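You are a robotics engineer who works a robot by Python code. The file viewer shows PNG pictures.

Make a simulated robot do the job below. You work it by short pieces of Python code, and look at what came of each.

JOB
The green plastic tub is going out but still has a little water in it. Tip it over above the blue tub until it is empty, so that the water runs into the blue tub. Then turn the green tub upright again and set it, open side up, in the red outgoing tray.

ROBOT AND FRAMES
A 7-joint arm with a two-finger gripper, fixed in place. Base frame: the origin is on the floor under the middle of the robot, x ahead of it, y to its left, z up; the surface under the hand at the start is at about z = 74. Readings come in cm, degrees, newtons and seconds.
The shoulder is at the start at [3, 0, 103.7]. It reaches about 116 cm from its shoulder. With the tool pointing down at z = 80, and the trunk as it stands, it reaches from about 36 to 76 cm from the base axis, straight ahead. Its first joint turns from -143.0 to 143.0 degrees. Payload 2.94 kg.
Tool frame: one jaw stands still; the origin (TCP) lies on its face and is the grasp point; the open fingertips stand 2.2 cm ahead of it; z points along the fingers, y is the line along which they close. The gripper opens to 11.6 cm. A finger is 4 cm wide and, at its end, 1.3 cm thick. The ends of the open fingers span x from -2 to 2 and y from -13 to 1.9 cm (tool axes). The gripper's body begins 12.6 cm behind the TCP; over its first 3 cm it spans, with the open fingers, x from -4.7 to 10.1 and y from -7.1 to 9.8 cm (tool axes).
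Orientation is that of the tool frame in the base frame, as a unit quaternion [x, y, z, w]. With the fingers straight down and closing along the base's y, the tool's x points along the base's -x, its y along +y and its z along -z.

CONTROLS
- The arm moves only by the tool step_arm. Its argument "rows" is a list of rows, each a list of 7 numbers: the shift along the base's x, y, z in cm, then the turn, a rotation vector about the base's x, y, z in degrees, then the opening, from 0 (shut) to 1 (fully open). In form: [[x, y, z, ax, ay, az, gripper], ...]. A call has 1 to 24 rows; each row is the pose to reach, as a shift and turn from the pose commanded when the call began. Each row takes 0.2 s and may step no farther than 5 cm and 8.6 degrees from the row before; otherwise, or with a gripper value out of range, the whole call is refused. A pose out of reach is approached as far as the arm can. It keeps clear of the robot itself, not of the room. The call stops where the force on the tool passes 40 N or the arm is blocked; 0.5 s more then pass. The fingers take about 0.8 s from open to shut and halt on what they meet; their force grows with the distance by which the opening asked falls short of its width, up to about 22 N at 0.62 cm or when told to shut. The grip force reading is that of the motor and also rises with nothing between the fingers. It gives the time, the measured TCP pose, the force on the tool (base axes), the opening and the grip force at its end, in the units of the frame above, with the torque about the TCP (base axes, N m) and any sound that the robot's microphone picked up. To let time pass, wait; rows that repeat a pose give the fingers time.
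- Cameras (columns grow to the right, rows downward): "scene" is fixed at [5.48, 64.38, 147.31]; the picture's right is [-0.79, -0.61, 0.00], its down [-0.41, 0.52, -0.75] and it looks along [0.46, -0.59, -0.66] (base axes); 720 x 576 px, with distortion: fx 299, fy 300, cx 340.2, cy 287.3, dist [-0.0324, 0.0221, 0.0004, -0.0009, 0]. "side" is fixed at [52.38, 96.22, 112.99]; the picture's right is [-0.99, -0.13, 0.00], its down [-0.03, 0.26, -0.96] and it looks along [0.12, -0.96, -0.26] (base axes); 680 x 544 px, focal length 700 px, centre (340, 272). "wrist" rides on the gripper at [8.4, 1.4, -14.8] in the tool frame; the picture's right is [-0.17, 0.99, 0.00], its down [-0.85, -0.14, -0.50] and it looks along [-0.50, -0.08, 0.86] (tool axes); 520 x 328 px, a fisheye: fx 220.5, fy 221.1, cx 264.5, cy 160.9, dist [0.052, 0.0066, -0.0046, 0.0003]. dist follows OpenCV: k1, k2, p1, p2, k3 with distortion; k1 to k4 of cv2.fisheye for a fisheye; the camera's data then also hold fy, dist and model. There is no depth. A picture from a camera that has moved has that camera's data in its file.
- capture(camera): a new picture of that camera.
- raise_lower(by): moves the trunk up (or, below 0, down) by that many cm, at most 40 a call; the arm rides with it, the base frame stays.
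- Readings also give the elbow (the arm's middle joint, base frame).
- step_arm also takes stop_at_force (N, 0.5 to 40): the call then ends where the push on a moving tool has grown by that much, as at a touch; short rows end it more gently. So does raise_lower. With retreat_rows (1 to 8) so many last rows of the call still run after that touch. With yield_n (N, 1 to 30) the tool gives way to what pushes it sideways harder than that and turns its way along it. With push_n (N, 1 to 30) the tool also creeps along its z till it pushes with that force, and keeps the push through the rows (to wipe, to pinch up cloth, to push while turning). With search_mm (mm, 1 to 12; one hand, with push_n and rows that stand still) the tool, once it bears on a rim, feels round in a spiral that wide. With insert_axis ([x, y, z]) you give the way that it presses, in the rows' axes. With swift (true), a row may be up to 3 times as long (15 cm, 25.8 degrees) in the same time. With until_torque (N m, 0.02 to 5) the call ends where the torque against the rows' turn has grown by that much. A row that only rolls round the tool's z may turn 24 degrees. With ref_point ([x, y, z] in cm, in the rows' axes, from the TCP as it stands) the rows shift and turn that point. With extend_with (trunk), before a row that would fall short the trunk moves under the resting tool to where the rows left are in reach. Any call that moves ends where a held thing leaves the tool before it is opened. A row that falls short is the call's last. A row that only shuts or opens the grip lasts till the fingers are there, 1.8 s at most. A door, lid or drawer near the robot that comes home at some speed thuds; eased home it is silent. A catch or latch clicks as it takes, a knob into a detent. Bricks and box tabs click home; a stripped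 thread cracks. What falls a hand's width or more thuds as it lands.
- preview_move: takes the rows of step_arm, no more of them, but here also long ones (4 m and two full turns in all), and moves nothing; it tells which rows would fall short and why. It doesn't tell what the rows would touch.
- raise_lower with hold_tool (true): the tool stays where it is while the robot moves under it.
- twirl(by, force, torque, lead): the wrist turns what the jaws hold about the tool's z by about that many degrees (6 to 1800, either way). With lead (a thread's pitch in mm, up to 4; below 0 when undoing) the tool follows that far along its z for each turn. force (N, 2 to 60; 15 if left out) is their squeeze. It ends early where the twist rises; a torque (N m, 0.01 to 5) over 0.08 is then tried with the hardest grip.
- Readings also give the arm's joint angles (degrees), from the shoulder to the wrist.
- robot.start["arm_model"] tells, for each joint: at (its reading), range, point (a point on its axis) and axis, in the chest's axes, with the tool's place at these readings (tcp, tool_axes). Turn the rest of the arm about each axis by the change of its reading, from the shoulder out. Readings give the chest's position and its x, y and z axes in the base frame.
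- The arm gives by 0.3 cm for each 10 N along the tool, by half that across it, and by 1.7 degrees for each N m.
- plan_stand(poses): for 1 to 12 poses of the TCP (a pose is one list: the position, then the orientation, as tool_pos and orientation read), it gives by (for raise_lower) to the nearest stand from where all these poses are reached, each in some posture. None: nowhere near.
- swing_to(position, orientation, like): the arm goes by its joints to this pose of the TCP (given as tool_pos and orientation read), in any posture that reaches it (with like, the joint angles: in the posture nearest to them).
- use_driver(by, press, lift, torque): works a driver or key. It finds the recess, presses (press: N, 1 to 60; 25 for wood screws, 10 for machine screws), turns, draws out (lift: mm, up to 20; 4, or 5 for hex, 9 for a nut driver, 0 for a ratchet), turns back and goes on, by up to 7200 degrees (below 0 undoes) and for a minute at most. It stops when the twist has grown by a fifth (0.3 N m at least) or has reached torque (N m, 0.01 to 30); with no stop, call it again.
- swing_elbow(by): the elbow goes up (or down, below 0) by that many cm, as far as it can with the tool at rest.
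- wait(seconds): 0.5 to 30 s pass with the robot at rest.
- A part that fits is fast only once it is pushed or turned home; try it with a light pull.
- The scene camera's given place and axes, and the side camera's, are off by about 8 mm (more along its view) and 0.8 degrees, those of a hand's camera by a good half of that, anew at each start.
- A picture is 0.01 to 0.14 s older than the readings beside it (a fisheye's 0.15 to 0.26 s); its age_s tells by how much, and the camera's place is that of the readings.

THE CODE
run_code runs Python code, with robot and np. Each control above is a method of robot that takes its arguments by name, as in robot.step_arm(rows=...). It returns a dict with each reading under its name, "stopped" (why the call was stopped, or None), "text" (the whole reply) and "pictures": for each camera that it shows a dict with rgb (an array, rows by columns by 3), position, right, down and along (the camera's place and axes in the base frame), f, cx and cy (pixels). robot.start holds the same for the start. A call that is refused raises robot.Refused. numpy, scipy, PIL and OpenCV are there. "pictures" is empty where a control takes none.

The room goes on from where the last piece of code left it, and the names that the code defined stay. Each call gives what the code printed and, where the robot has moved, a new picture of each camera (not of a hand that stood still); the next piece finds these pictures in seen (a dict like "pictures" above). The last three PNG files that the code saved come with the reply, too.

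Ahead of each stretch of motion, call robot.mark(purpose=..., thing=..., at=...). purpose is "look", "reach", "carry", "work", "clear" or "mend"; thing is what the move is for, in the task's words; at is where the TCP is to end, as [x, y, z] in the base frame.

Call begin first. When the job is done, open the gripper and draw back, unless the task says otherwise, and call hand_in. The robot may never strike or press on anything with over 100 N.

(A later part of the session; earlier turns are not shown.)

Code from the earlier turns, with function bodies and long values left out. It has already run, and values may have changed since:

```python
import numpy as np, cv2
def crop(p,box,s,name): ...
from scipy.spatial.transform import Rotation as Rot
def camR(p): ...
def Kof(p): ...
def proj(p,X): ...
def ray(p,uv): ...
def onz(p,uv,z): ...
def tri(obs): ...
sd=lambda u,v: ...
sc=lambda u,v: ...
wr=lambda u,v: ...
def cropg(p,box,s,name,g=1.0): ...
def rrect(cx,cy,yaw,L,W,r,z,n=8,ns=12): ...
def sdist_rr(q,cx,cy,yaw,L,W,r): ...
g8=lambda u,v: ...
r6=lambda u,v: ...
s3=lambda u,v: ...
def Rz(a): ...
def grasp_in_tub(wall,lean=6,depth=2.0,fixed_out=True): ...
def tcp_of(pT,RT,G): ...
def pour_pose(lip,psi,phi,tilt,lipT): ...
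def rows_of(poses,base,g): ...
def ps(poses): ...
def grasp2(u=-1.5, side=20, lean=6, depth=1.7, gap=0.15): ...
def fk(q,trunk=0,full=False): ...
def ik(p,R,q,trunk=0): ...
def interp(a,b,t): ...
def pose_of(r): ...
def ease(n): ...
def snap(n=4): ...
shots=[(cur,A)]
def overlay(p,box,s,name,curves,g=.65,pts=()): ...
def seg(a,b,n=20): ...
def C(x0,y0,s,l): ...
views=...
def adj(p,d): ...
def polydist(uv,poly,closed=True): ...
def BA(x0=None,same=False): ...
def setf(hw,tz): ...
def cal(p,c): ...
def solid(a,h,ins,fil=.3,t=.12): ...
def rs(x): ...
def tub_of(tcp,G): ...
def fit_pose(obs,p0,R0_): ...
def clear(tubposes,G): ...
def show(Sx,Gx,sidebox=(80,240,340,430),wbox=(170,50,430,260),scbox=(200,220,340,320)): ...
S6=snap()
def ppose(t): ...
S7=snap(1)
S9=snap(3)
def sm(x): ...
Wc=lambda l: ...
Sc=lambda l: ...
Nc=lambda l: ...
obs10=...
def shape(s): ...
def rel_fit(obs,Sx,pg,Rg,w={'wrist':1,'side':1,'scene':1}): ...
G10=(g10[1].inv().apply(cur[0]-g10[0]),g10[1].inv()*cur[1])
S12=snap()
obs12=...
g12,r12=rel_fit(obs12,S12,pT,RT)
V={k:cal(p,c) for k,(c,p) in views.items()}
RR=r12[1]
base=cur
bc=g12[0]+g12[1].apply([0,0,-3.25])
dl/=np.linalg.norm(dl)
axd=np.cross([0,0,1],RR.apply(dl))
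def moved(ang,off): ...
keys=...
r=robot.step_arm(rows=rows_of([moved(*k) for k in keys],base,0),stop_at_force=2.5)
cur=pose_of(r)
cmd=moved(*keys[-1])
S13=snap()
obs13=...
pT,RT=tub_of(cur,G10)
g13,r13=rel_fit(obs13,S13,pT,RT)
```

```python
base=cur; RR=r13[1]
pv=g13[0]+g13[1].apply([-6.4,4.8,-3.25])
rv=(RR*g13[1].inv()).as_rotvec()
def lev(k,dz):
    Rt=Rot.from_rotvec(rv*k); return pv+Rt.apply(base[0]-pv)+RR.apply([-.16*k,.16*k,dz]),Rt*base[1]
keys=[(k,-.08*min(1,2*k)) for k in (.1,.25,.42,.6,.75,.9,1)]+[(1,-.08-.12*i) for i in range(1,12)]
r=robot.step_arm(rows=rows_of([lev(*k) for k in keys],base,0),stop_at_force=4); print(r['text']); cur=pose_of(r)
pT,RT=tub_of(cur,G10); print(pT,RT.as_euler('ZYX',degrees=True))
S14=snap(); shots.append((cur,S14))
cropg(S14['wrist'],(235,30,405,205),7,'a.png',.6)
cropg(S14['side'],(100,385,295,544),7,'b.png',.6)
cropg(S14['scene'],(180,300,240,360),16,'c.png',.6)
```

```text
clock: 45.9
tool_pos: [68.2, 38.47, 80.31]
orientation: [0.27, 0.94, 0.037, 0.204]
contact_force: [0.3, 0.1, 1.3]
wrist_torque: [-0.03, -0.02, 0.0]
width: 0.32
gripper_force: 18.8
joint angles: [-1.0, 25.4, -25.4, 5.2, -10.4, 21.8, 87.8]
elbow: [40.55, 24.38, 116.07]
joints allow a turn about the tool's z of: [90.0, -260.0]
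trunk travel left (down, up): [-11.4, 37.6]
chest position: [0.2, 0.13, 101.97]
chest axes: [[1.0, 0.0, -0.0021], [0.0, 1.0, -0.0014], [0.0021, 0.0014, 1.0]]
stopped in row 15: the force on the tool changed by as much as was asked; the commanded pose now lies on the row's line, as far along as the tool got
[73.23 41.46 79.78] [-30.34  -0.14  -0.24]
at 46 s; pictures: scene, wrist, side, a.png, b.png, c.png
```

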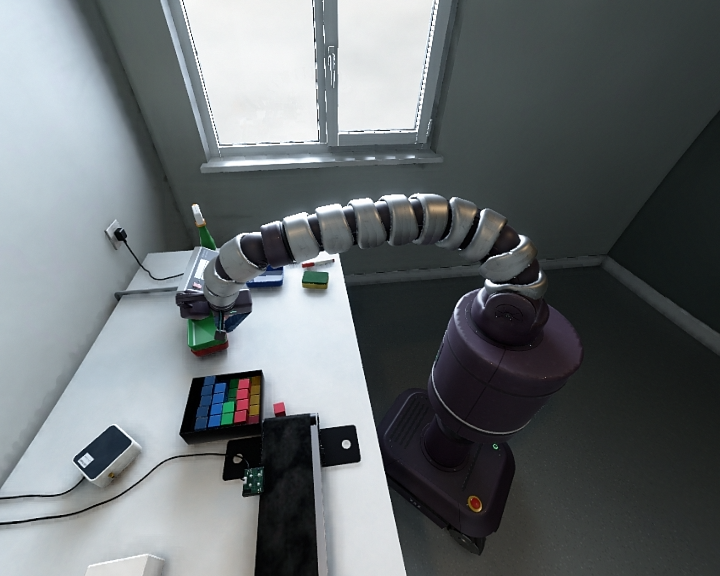

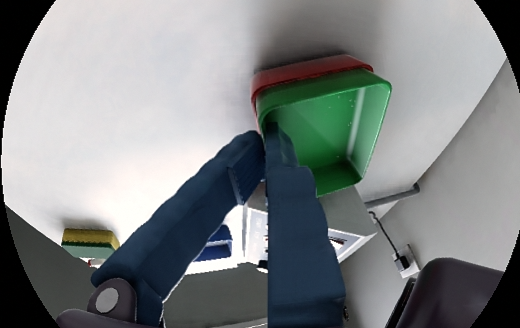

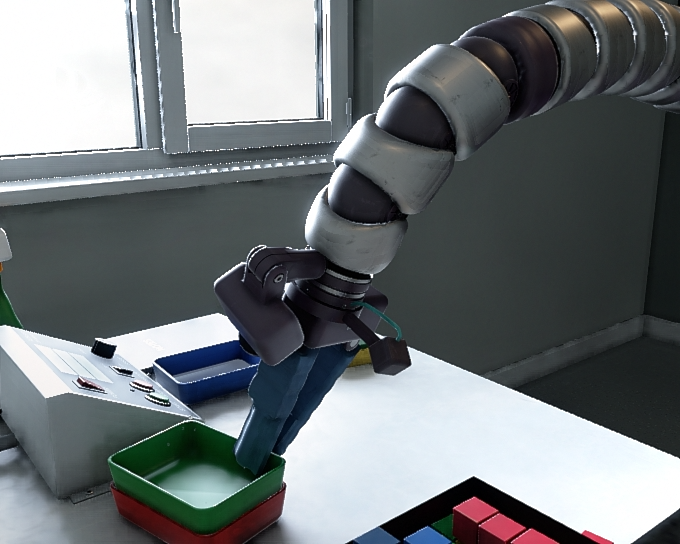

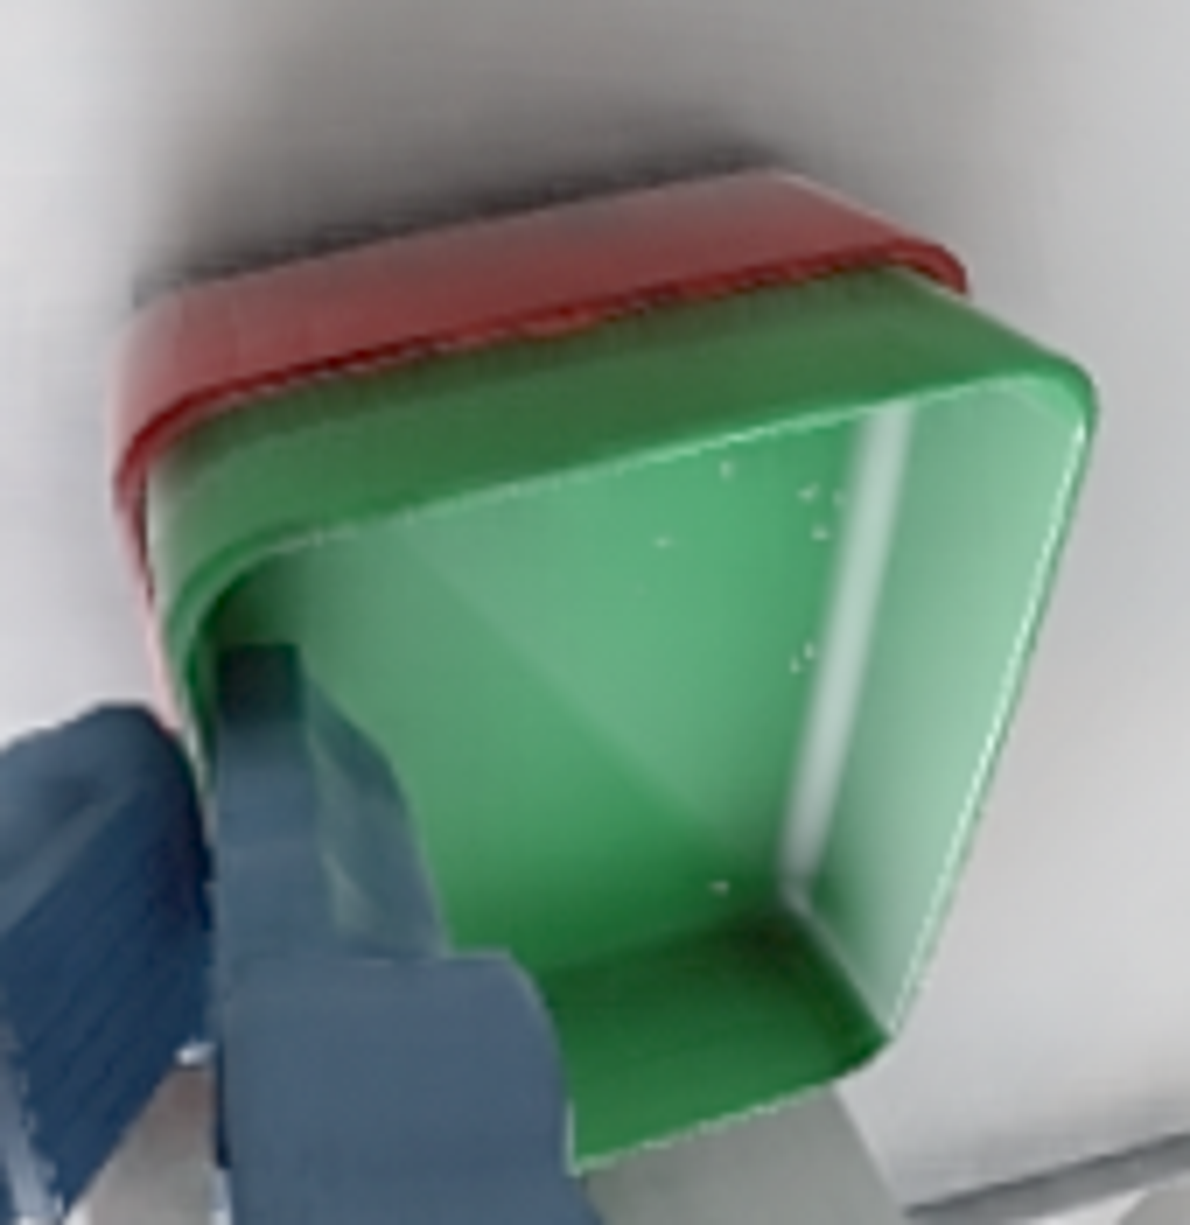

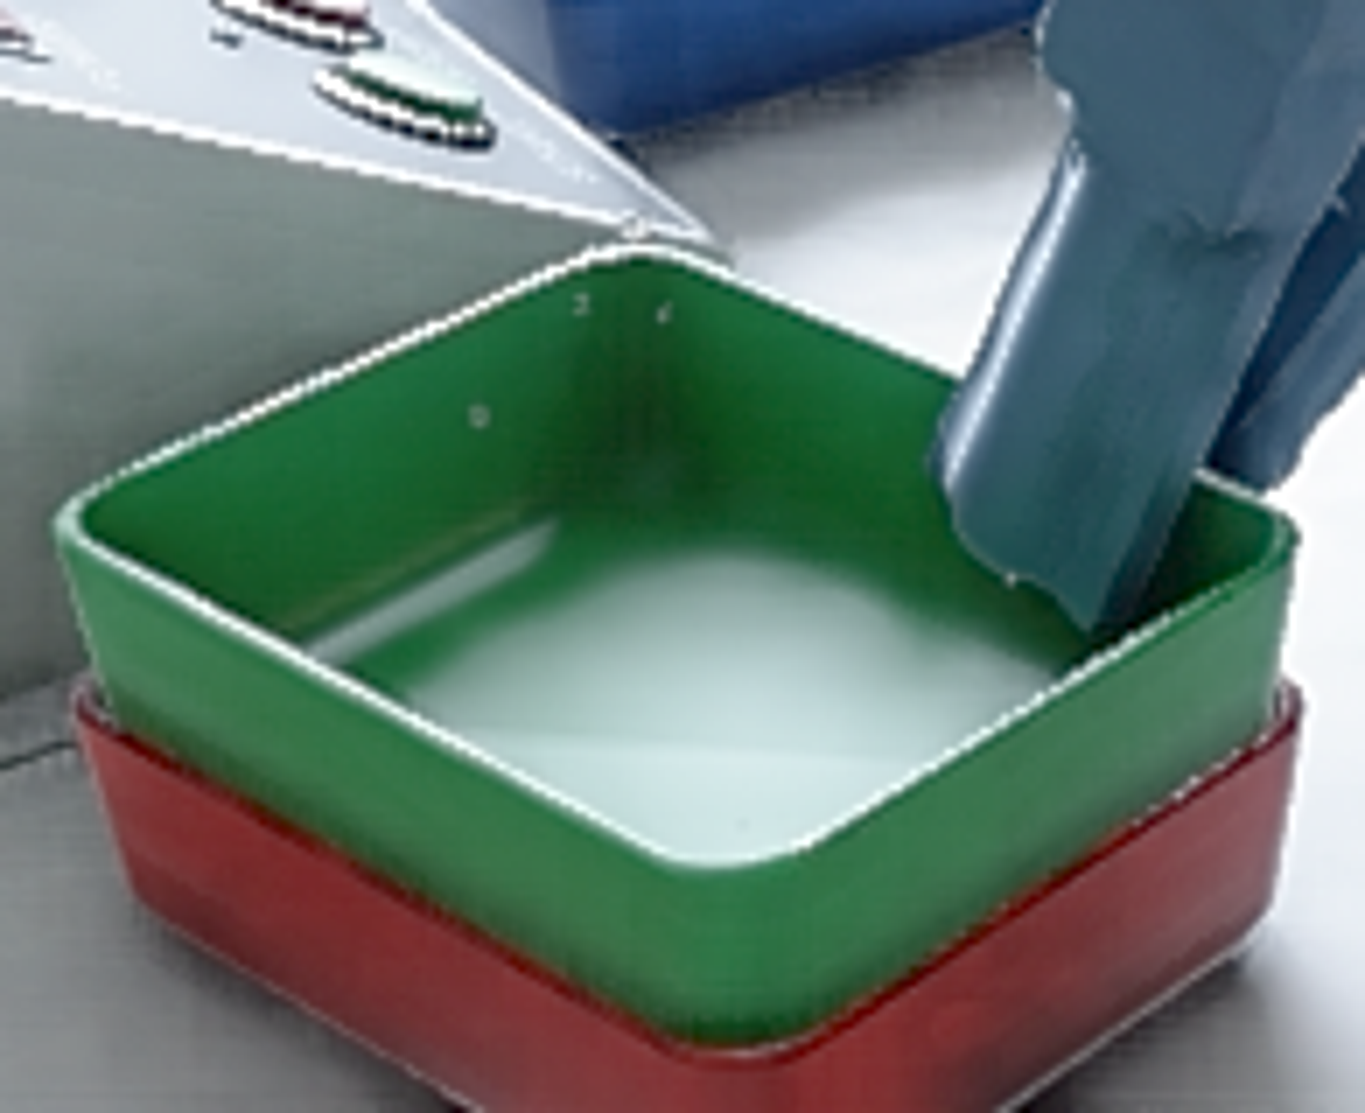

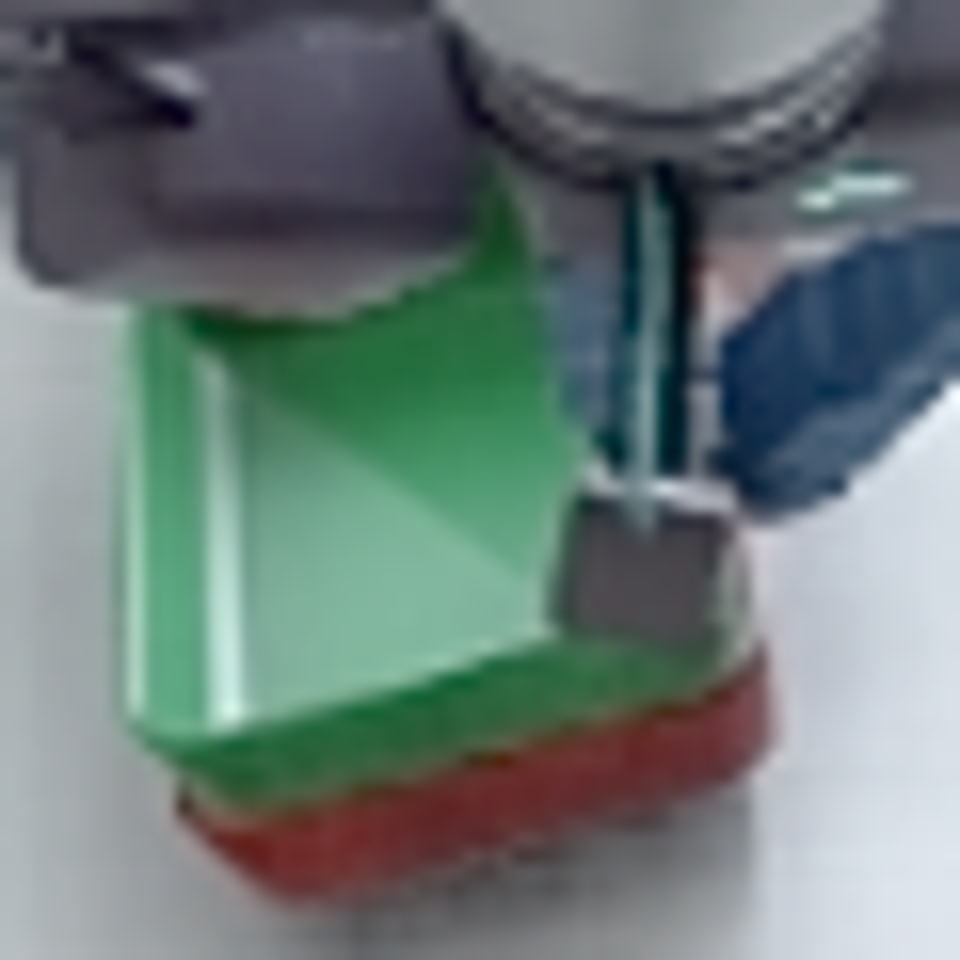

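```python
base=cur; inw=RR.apply([0,1,0])
end=np.array([-9.,-5.5,14.])
robot.mark(purpose='clear',thing='green plastic tub',at=list(map(float,base[0]+end)))
sh=[(np.zeros(3),.18),(inw*.2+[0,0,.25],.18),(inw*.4+[0,0,1.0],.2),(inw*.4+[0,0,2.2],.22),(inw*.25+[0,0,3.8],.25),(np.array([-.6,-.3,5.8]),.3),(np.array([-2.2,-1.3,8.2]),.45),(np.array([-4.5,-2.7,10.5]),.6),(np.array([-6.8,-4.1,12.4]),.75),(np.array([-8.4,-5.1,13.6]),.9),(end,1.)]
rows=[list(map(float,np.r_[s,0,0,0,g])) for s,g in sh]
print(robot.preview_move(rows=rows)['text'])
r=robot.step_arm(rows=rows); print(r['text']); cur=pose_of(r)
S15=snap(); shots.append((cur,S15))
cropg(S15['wrist'],(60,0,460,260),3,'a.png',.7)
cropg(S15['side'],(0,290,420,544),3,'b.png',.7)
cropg(S15['scene'],(160,220,360,380),6,'c.png',.7)
```

```text
every row is in reach
clock: 48.8
tool_pos: [59.18, 32.92, 94.31]
orientation: [0.271, 0.941, 0.039, 0.201]
contact_force: [0.5, 0.0, 0.4]
wrist_torque: [-0.01, 0.0, 0.0]
width: 11.55
gripper_force: 0.1
joint angles: [-3.3, 10.8, -28.8, 15.6, 32.6, 18.4, 65.9]
elbow: [27.85, 24.87, 131.17]
joints allow a turn about the tool's z of: [100.0, -250.0]
trunk travel left (down, up): [-11.4, 37.6]
chest position: [0.21, 0.15, 101.9]
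chest axes: [[1.0, -0.0001, -0.0016], [0.0, 1.0, -0.0013], [0.0016, 0.0013, 1.0]]
at 49 s; pictures: scene, wrist, side, a.png, b.png, c.png
```

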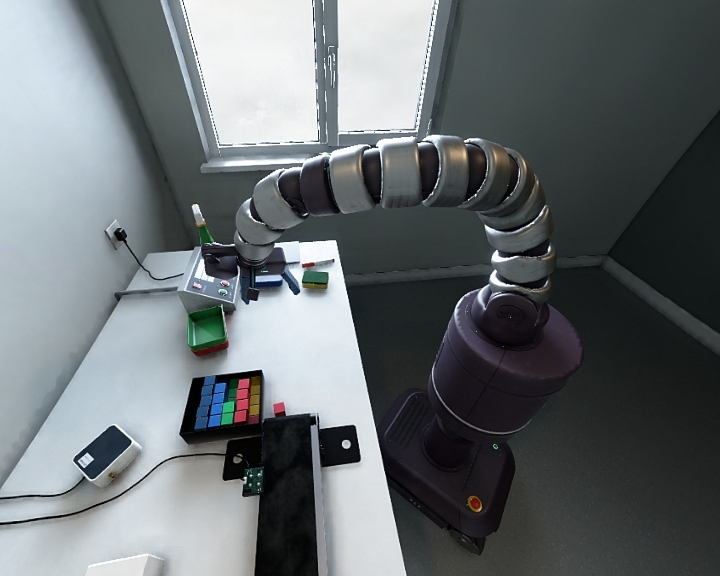

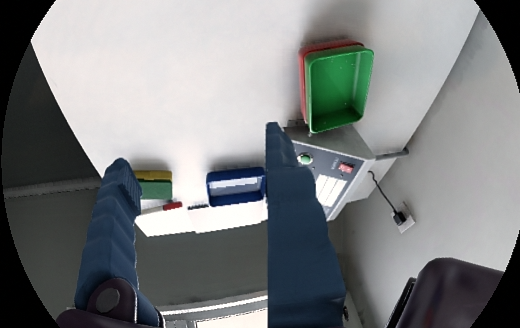

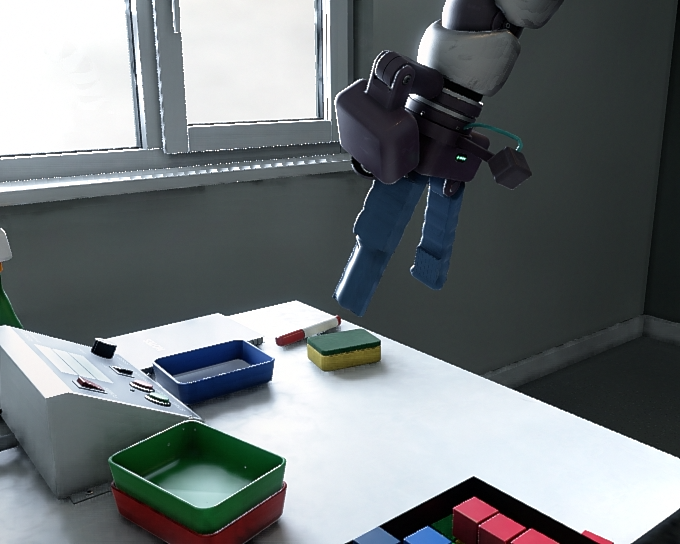

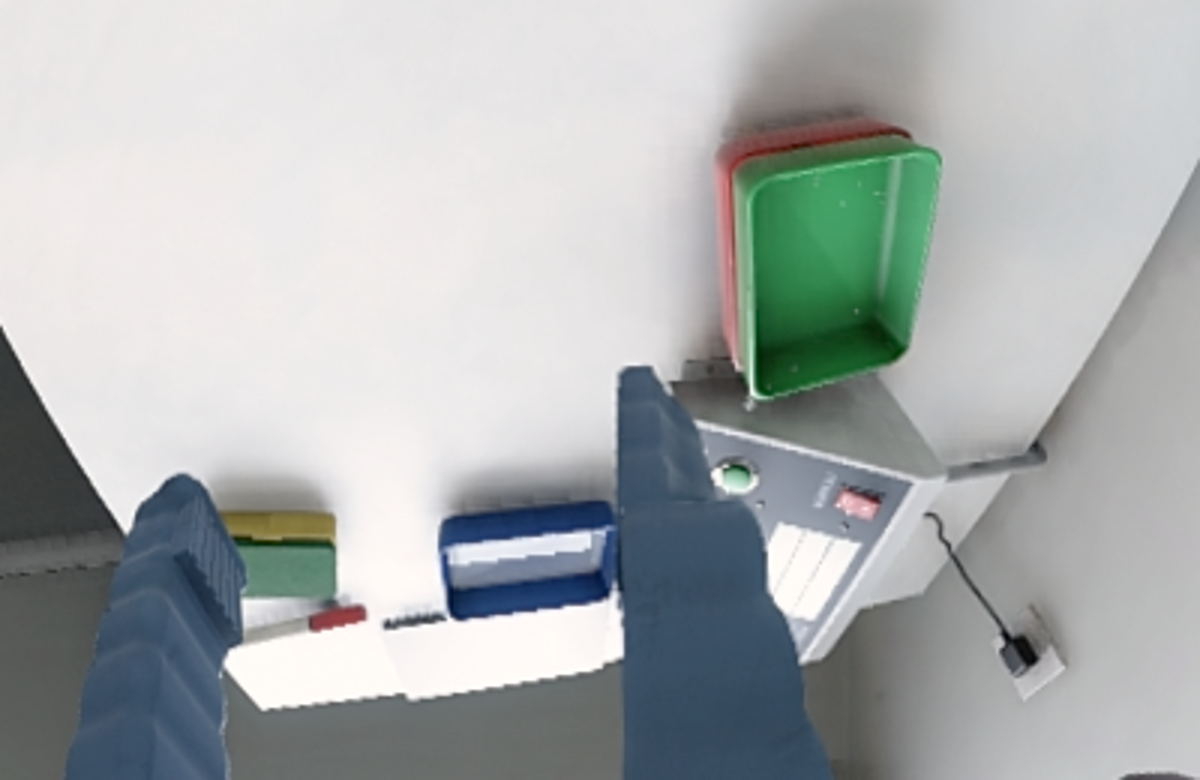

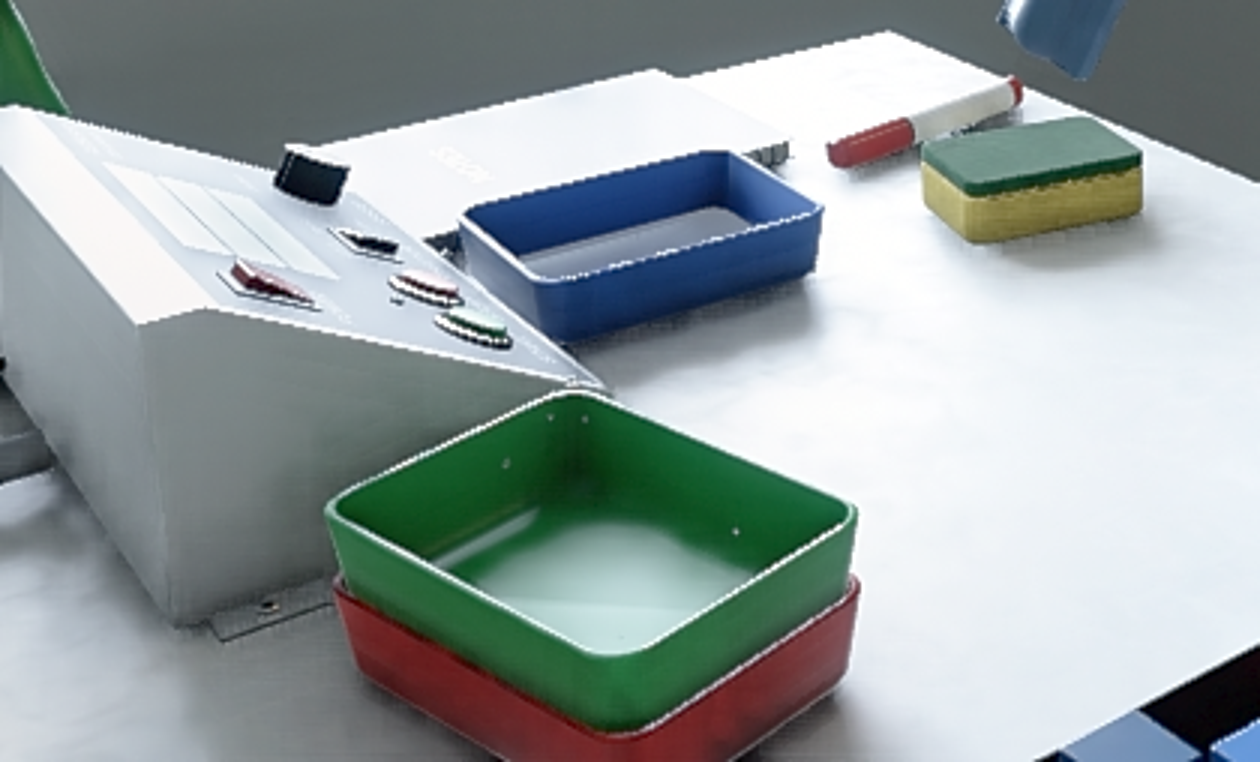

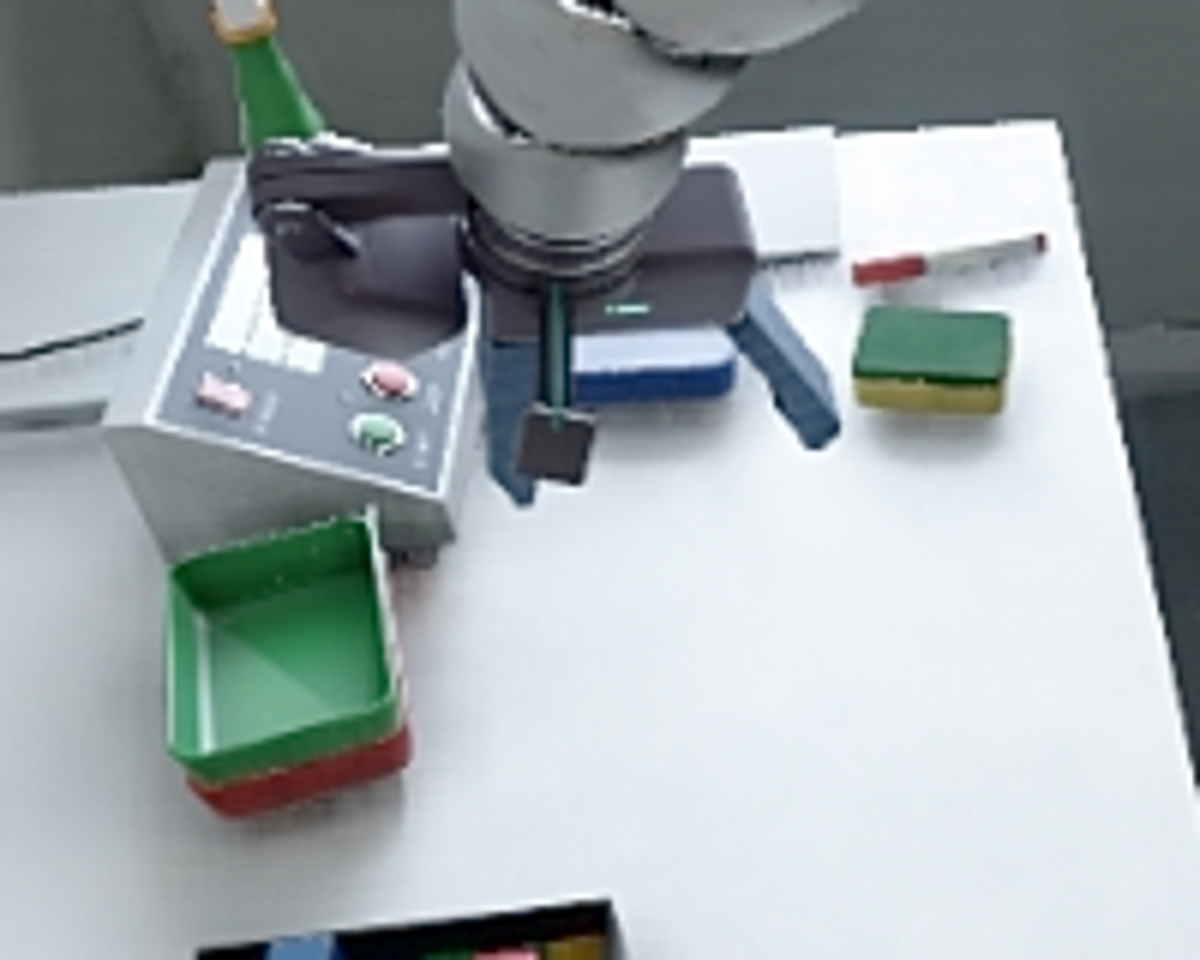

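Request:
hand_in()

```text
Handed in.
```

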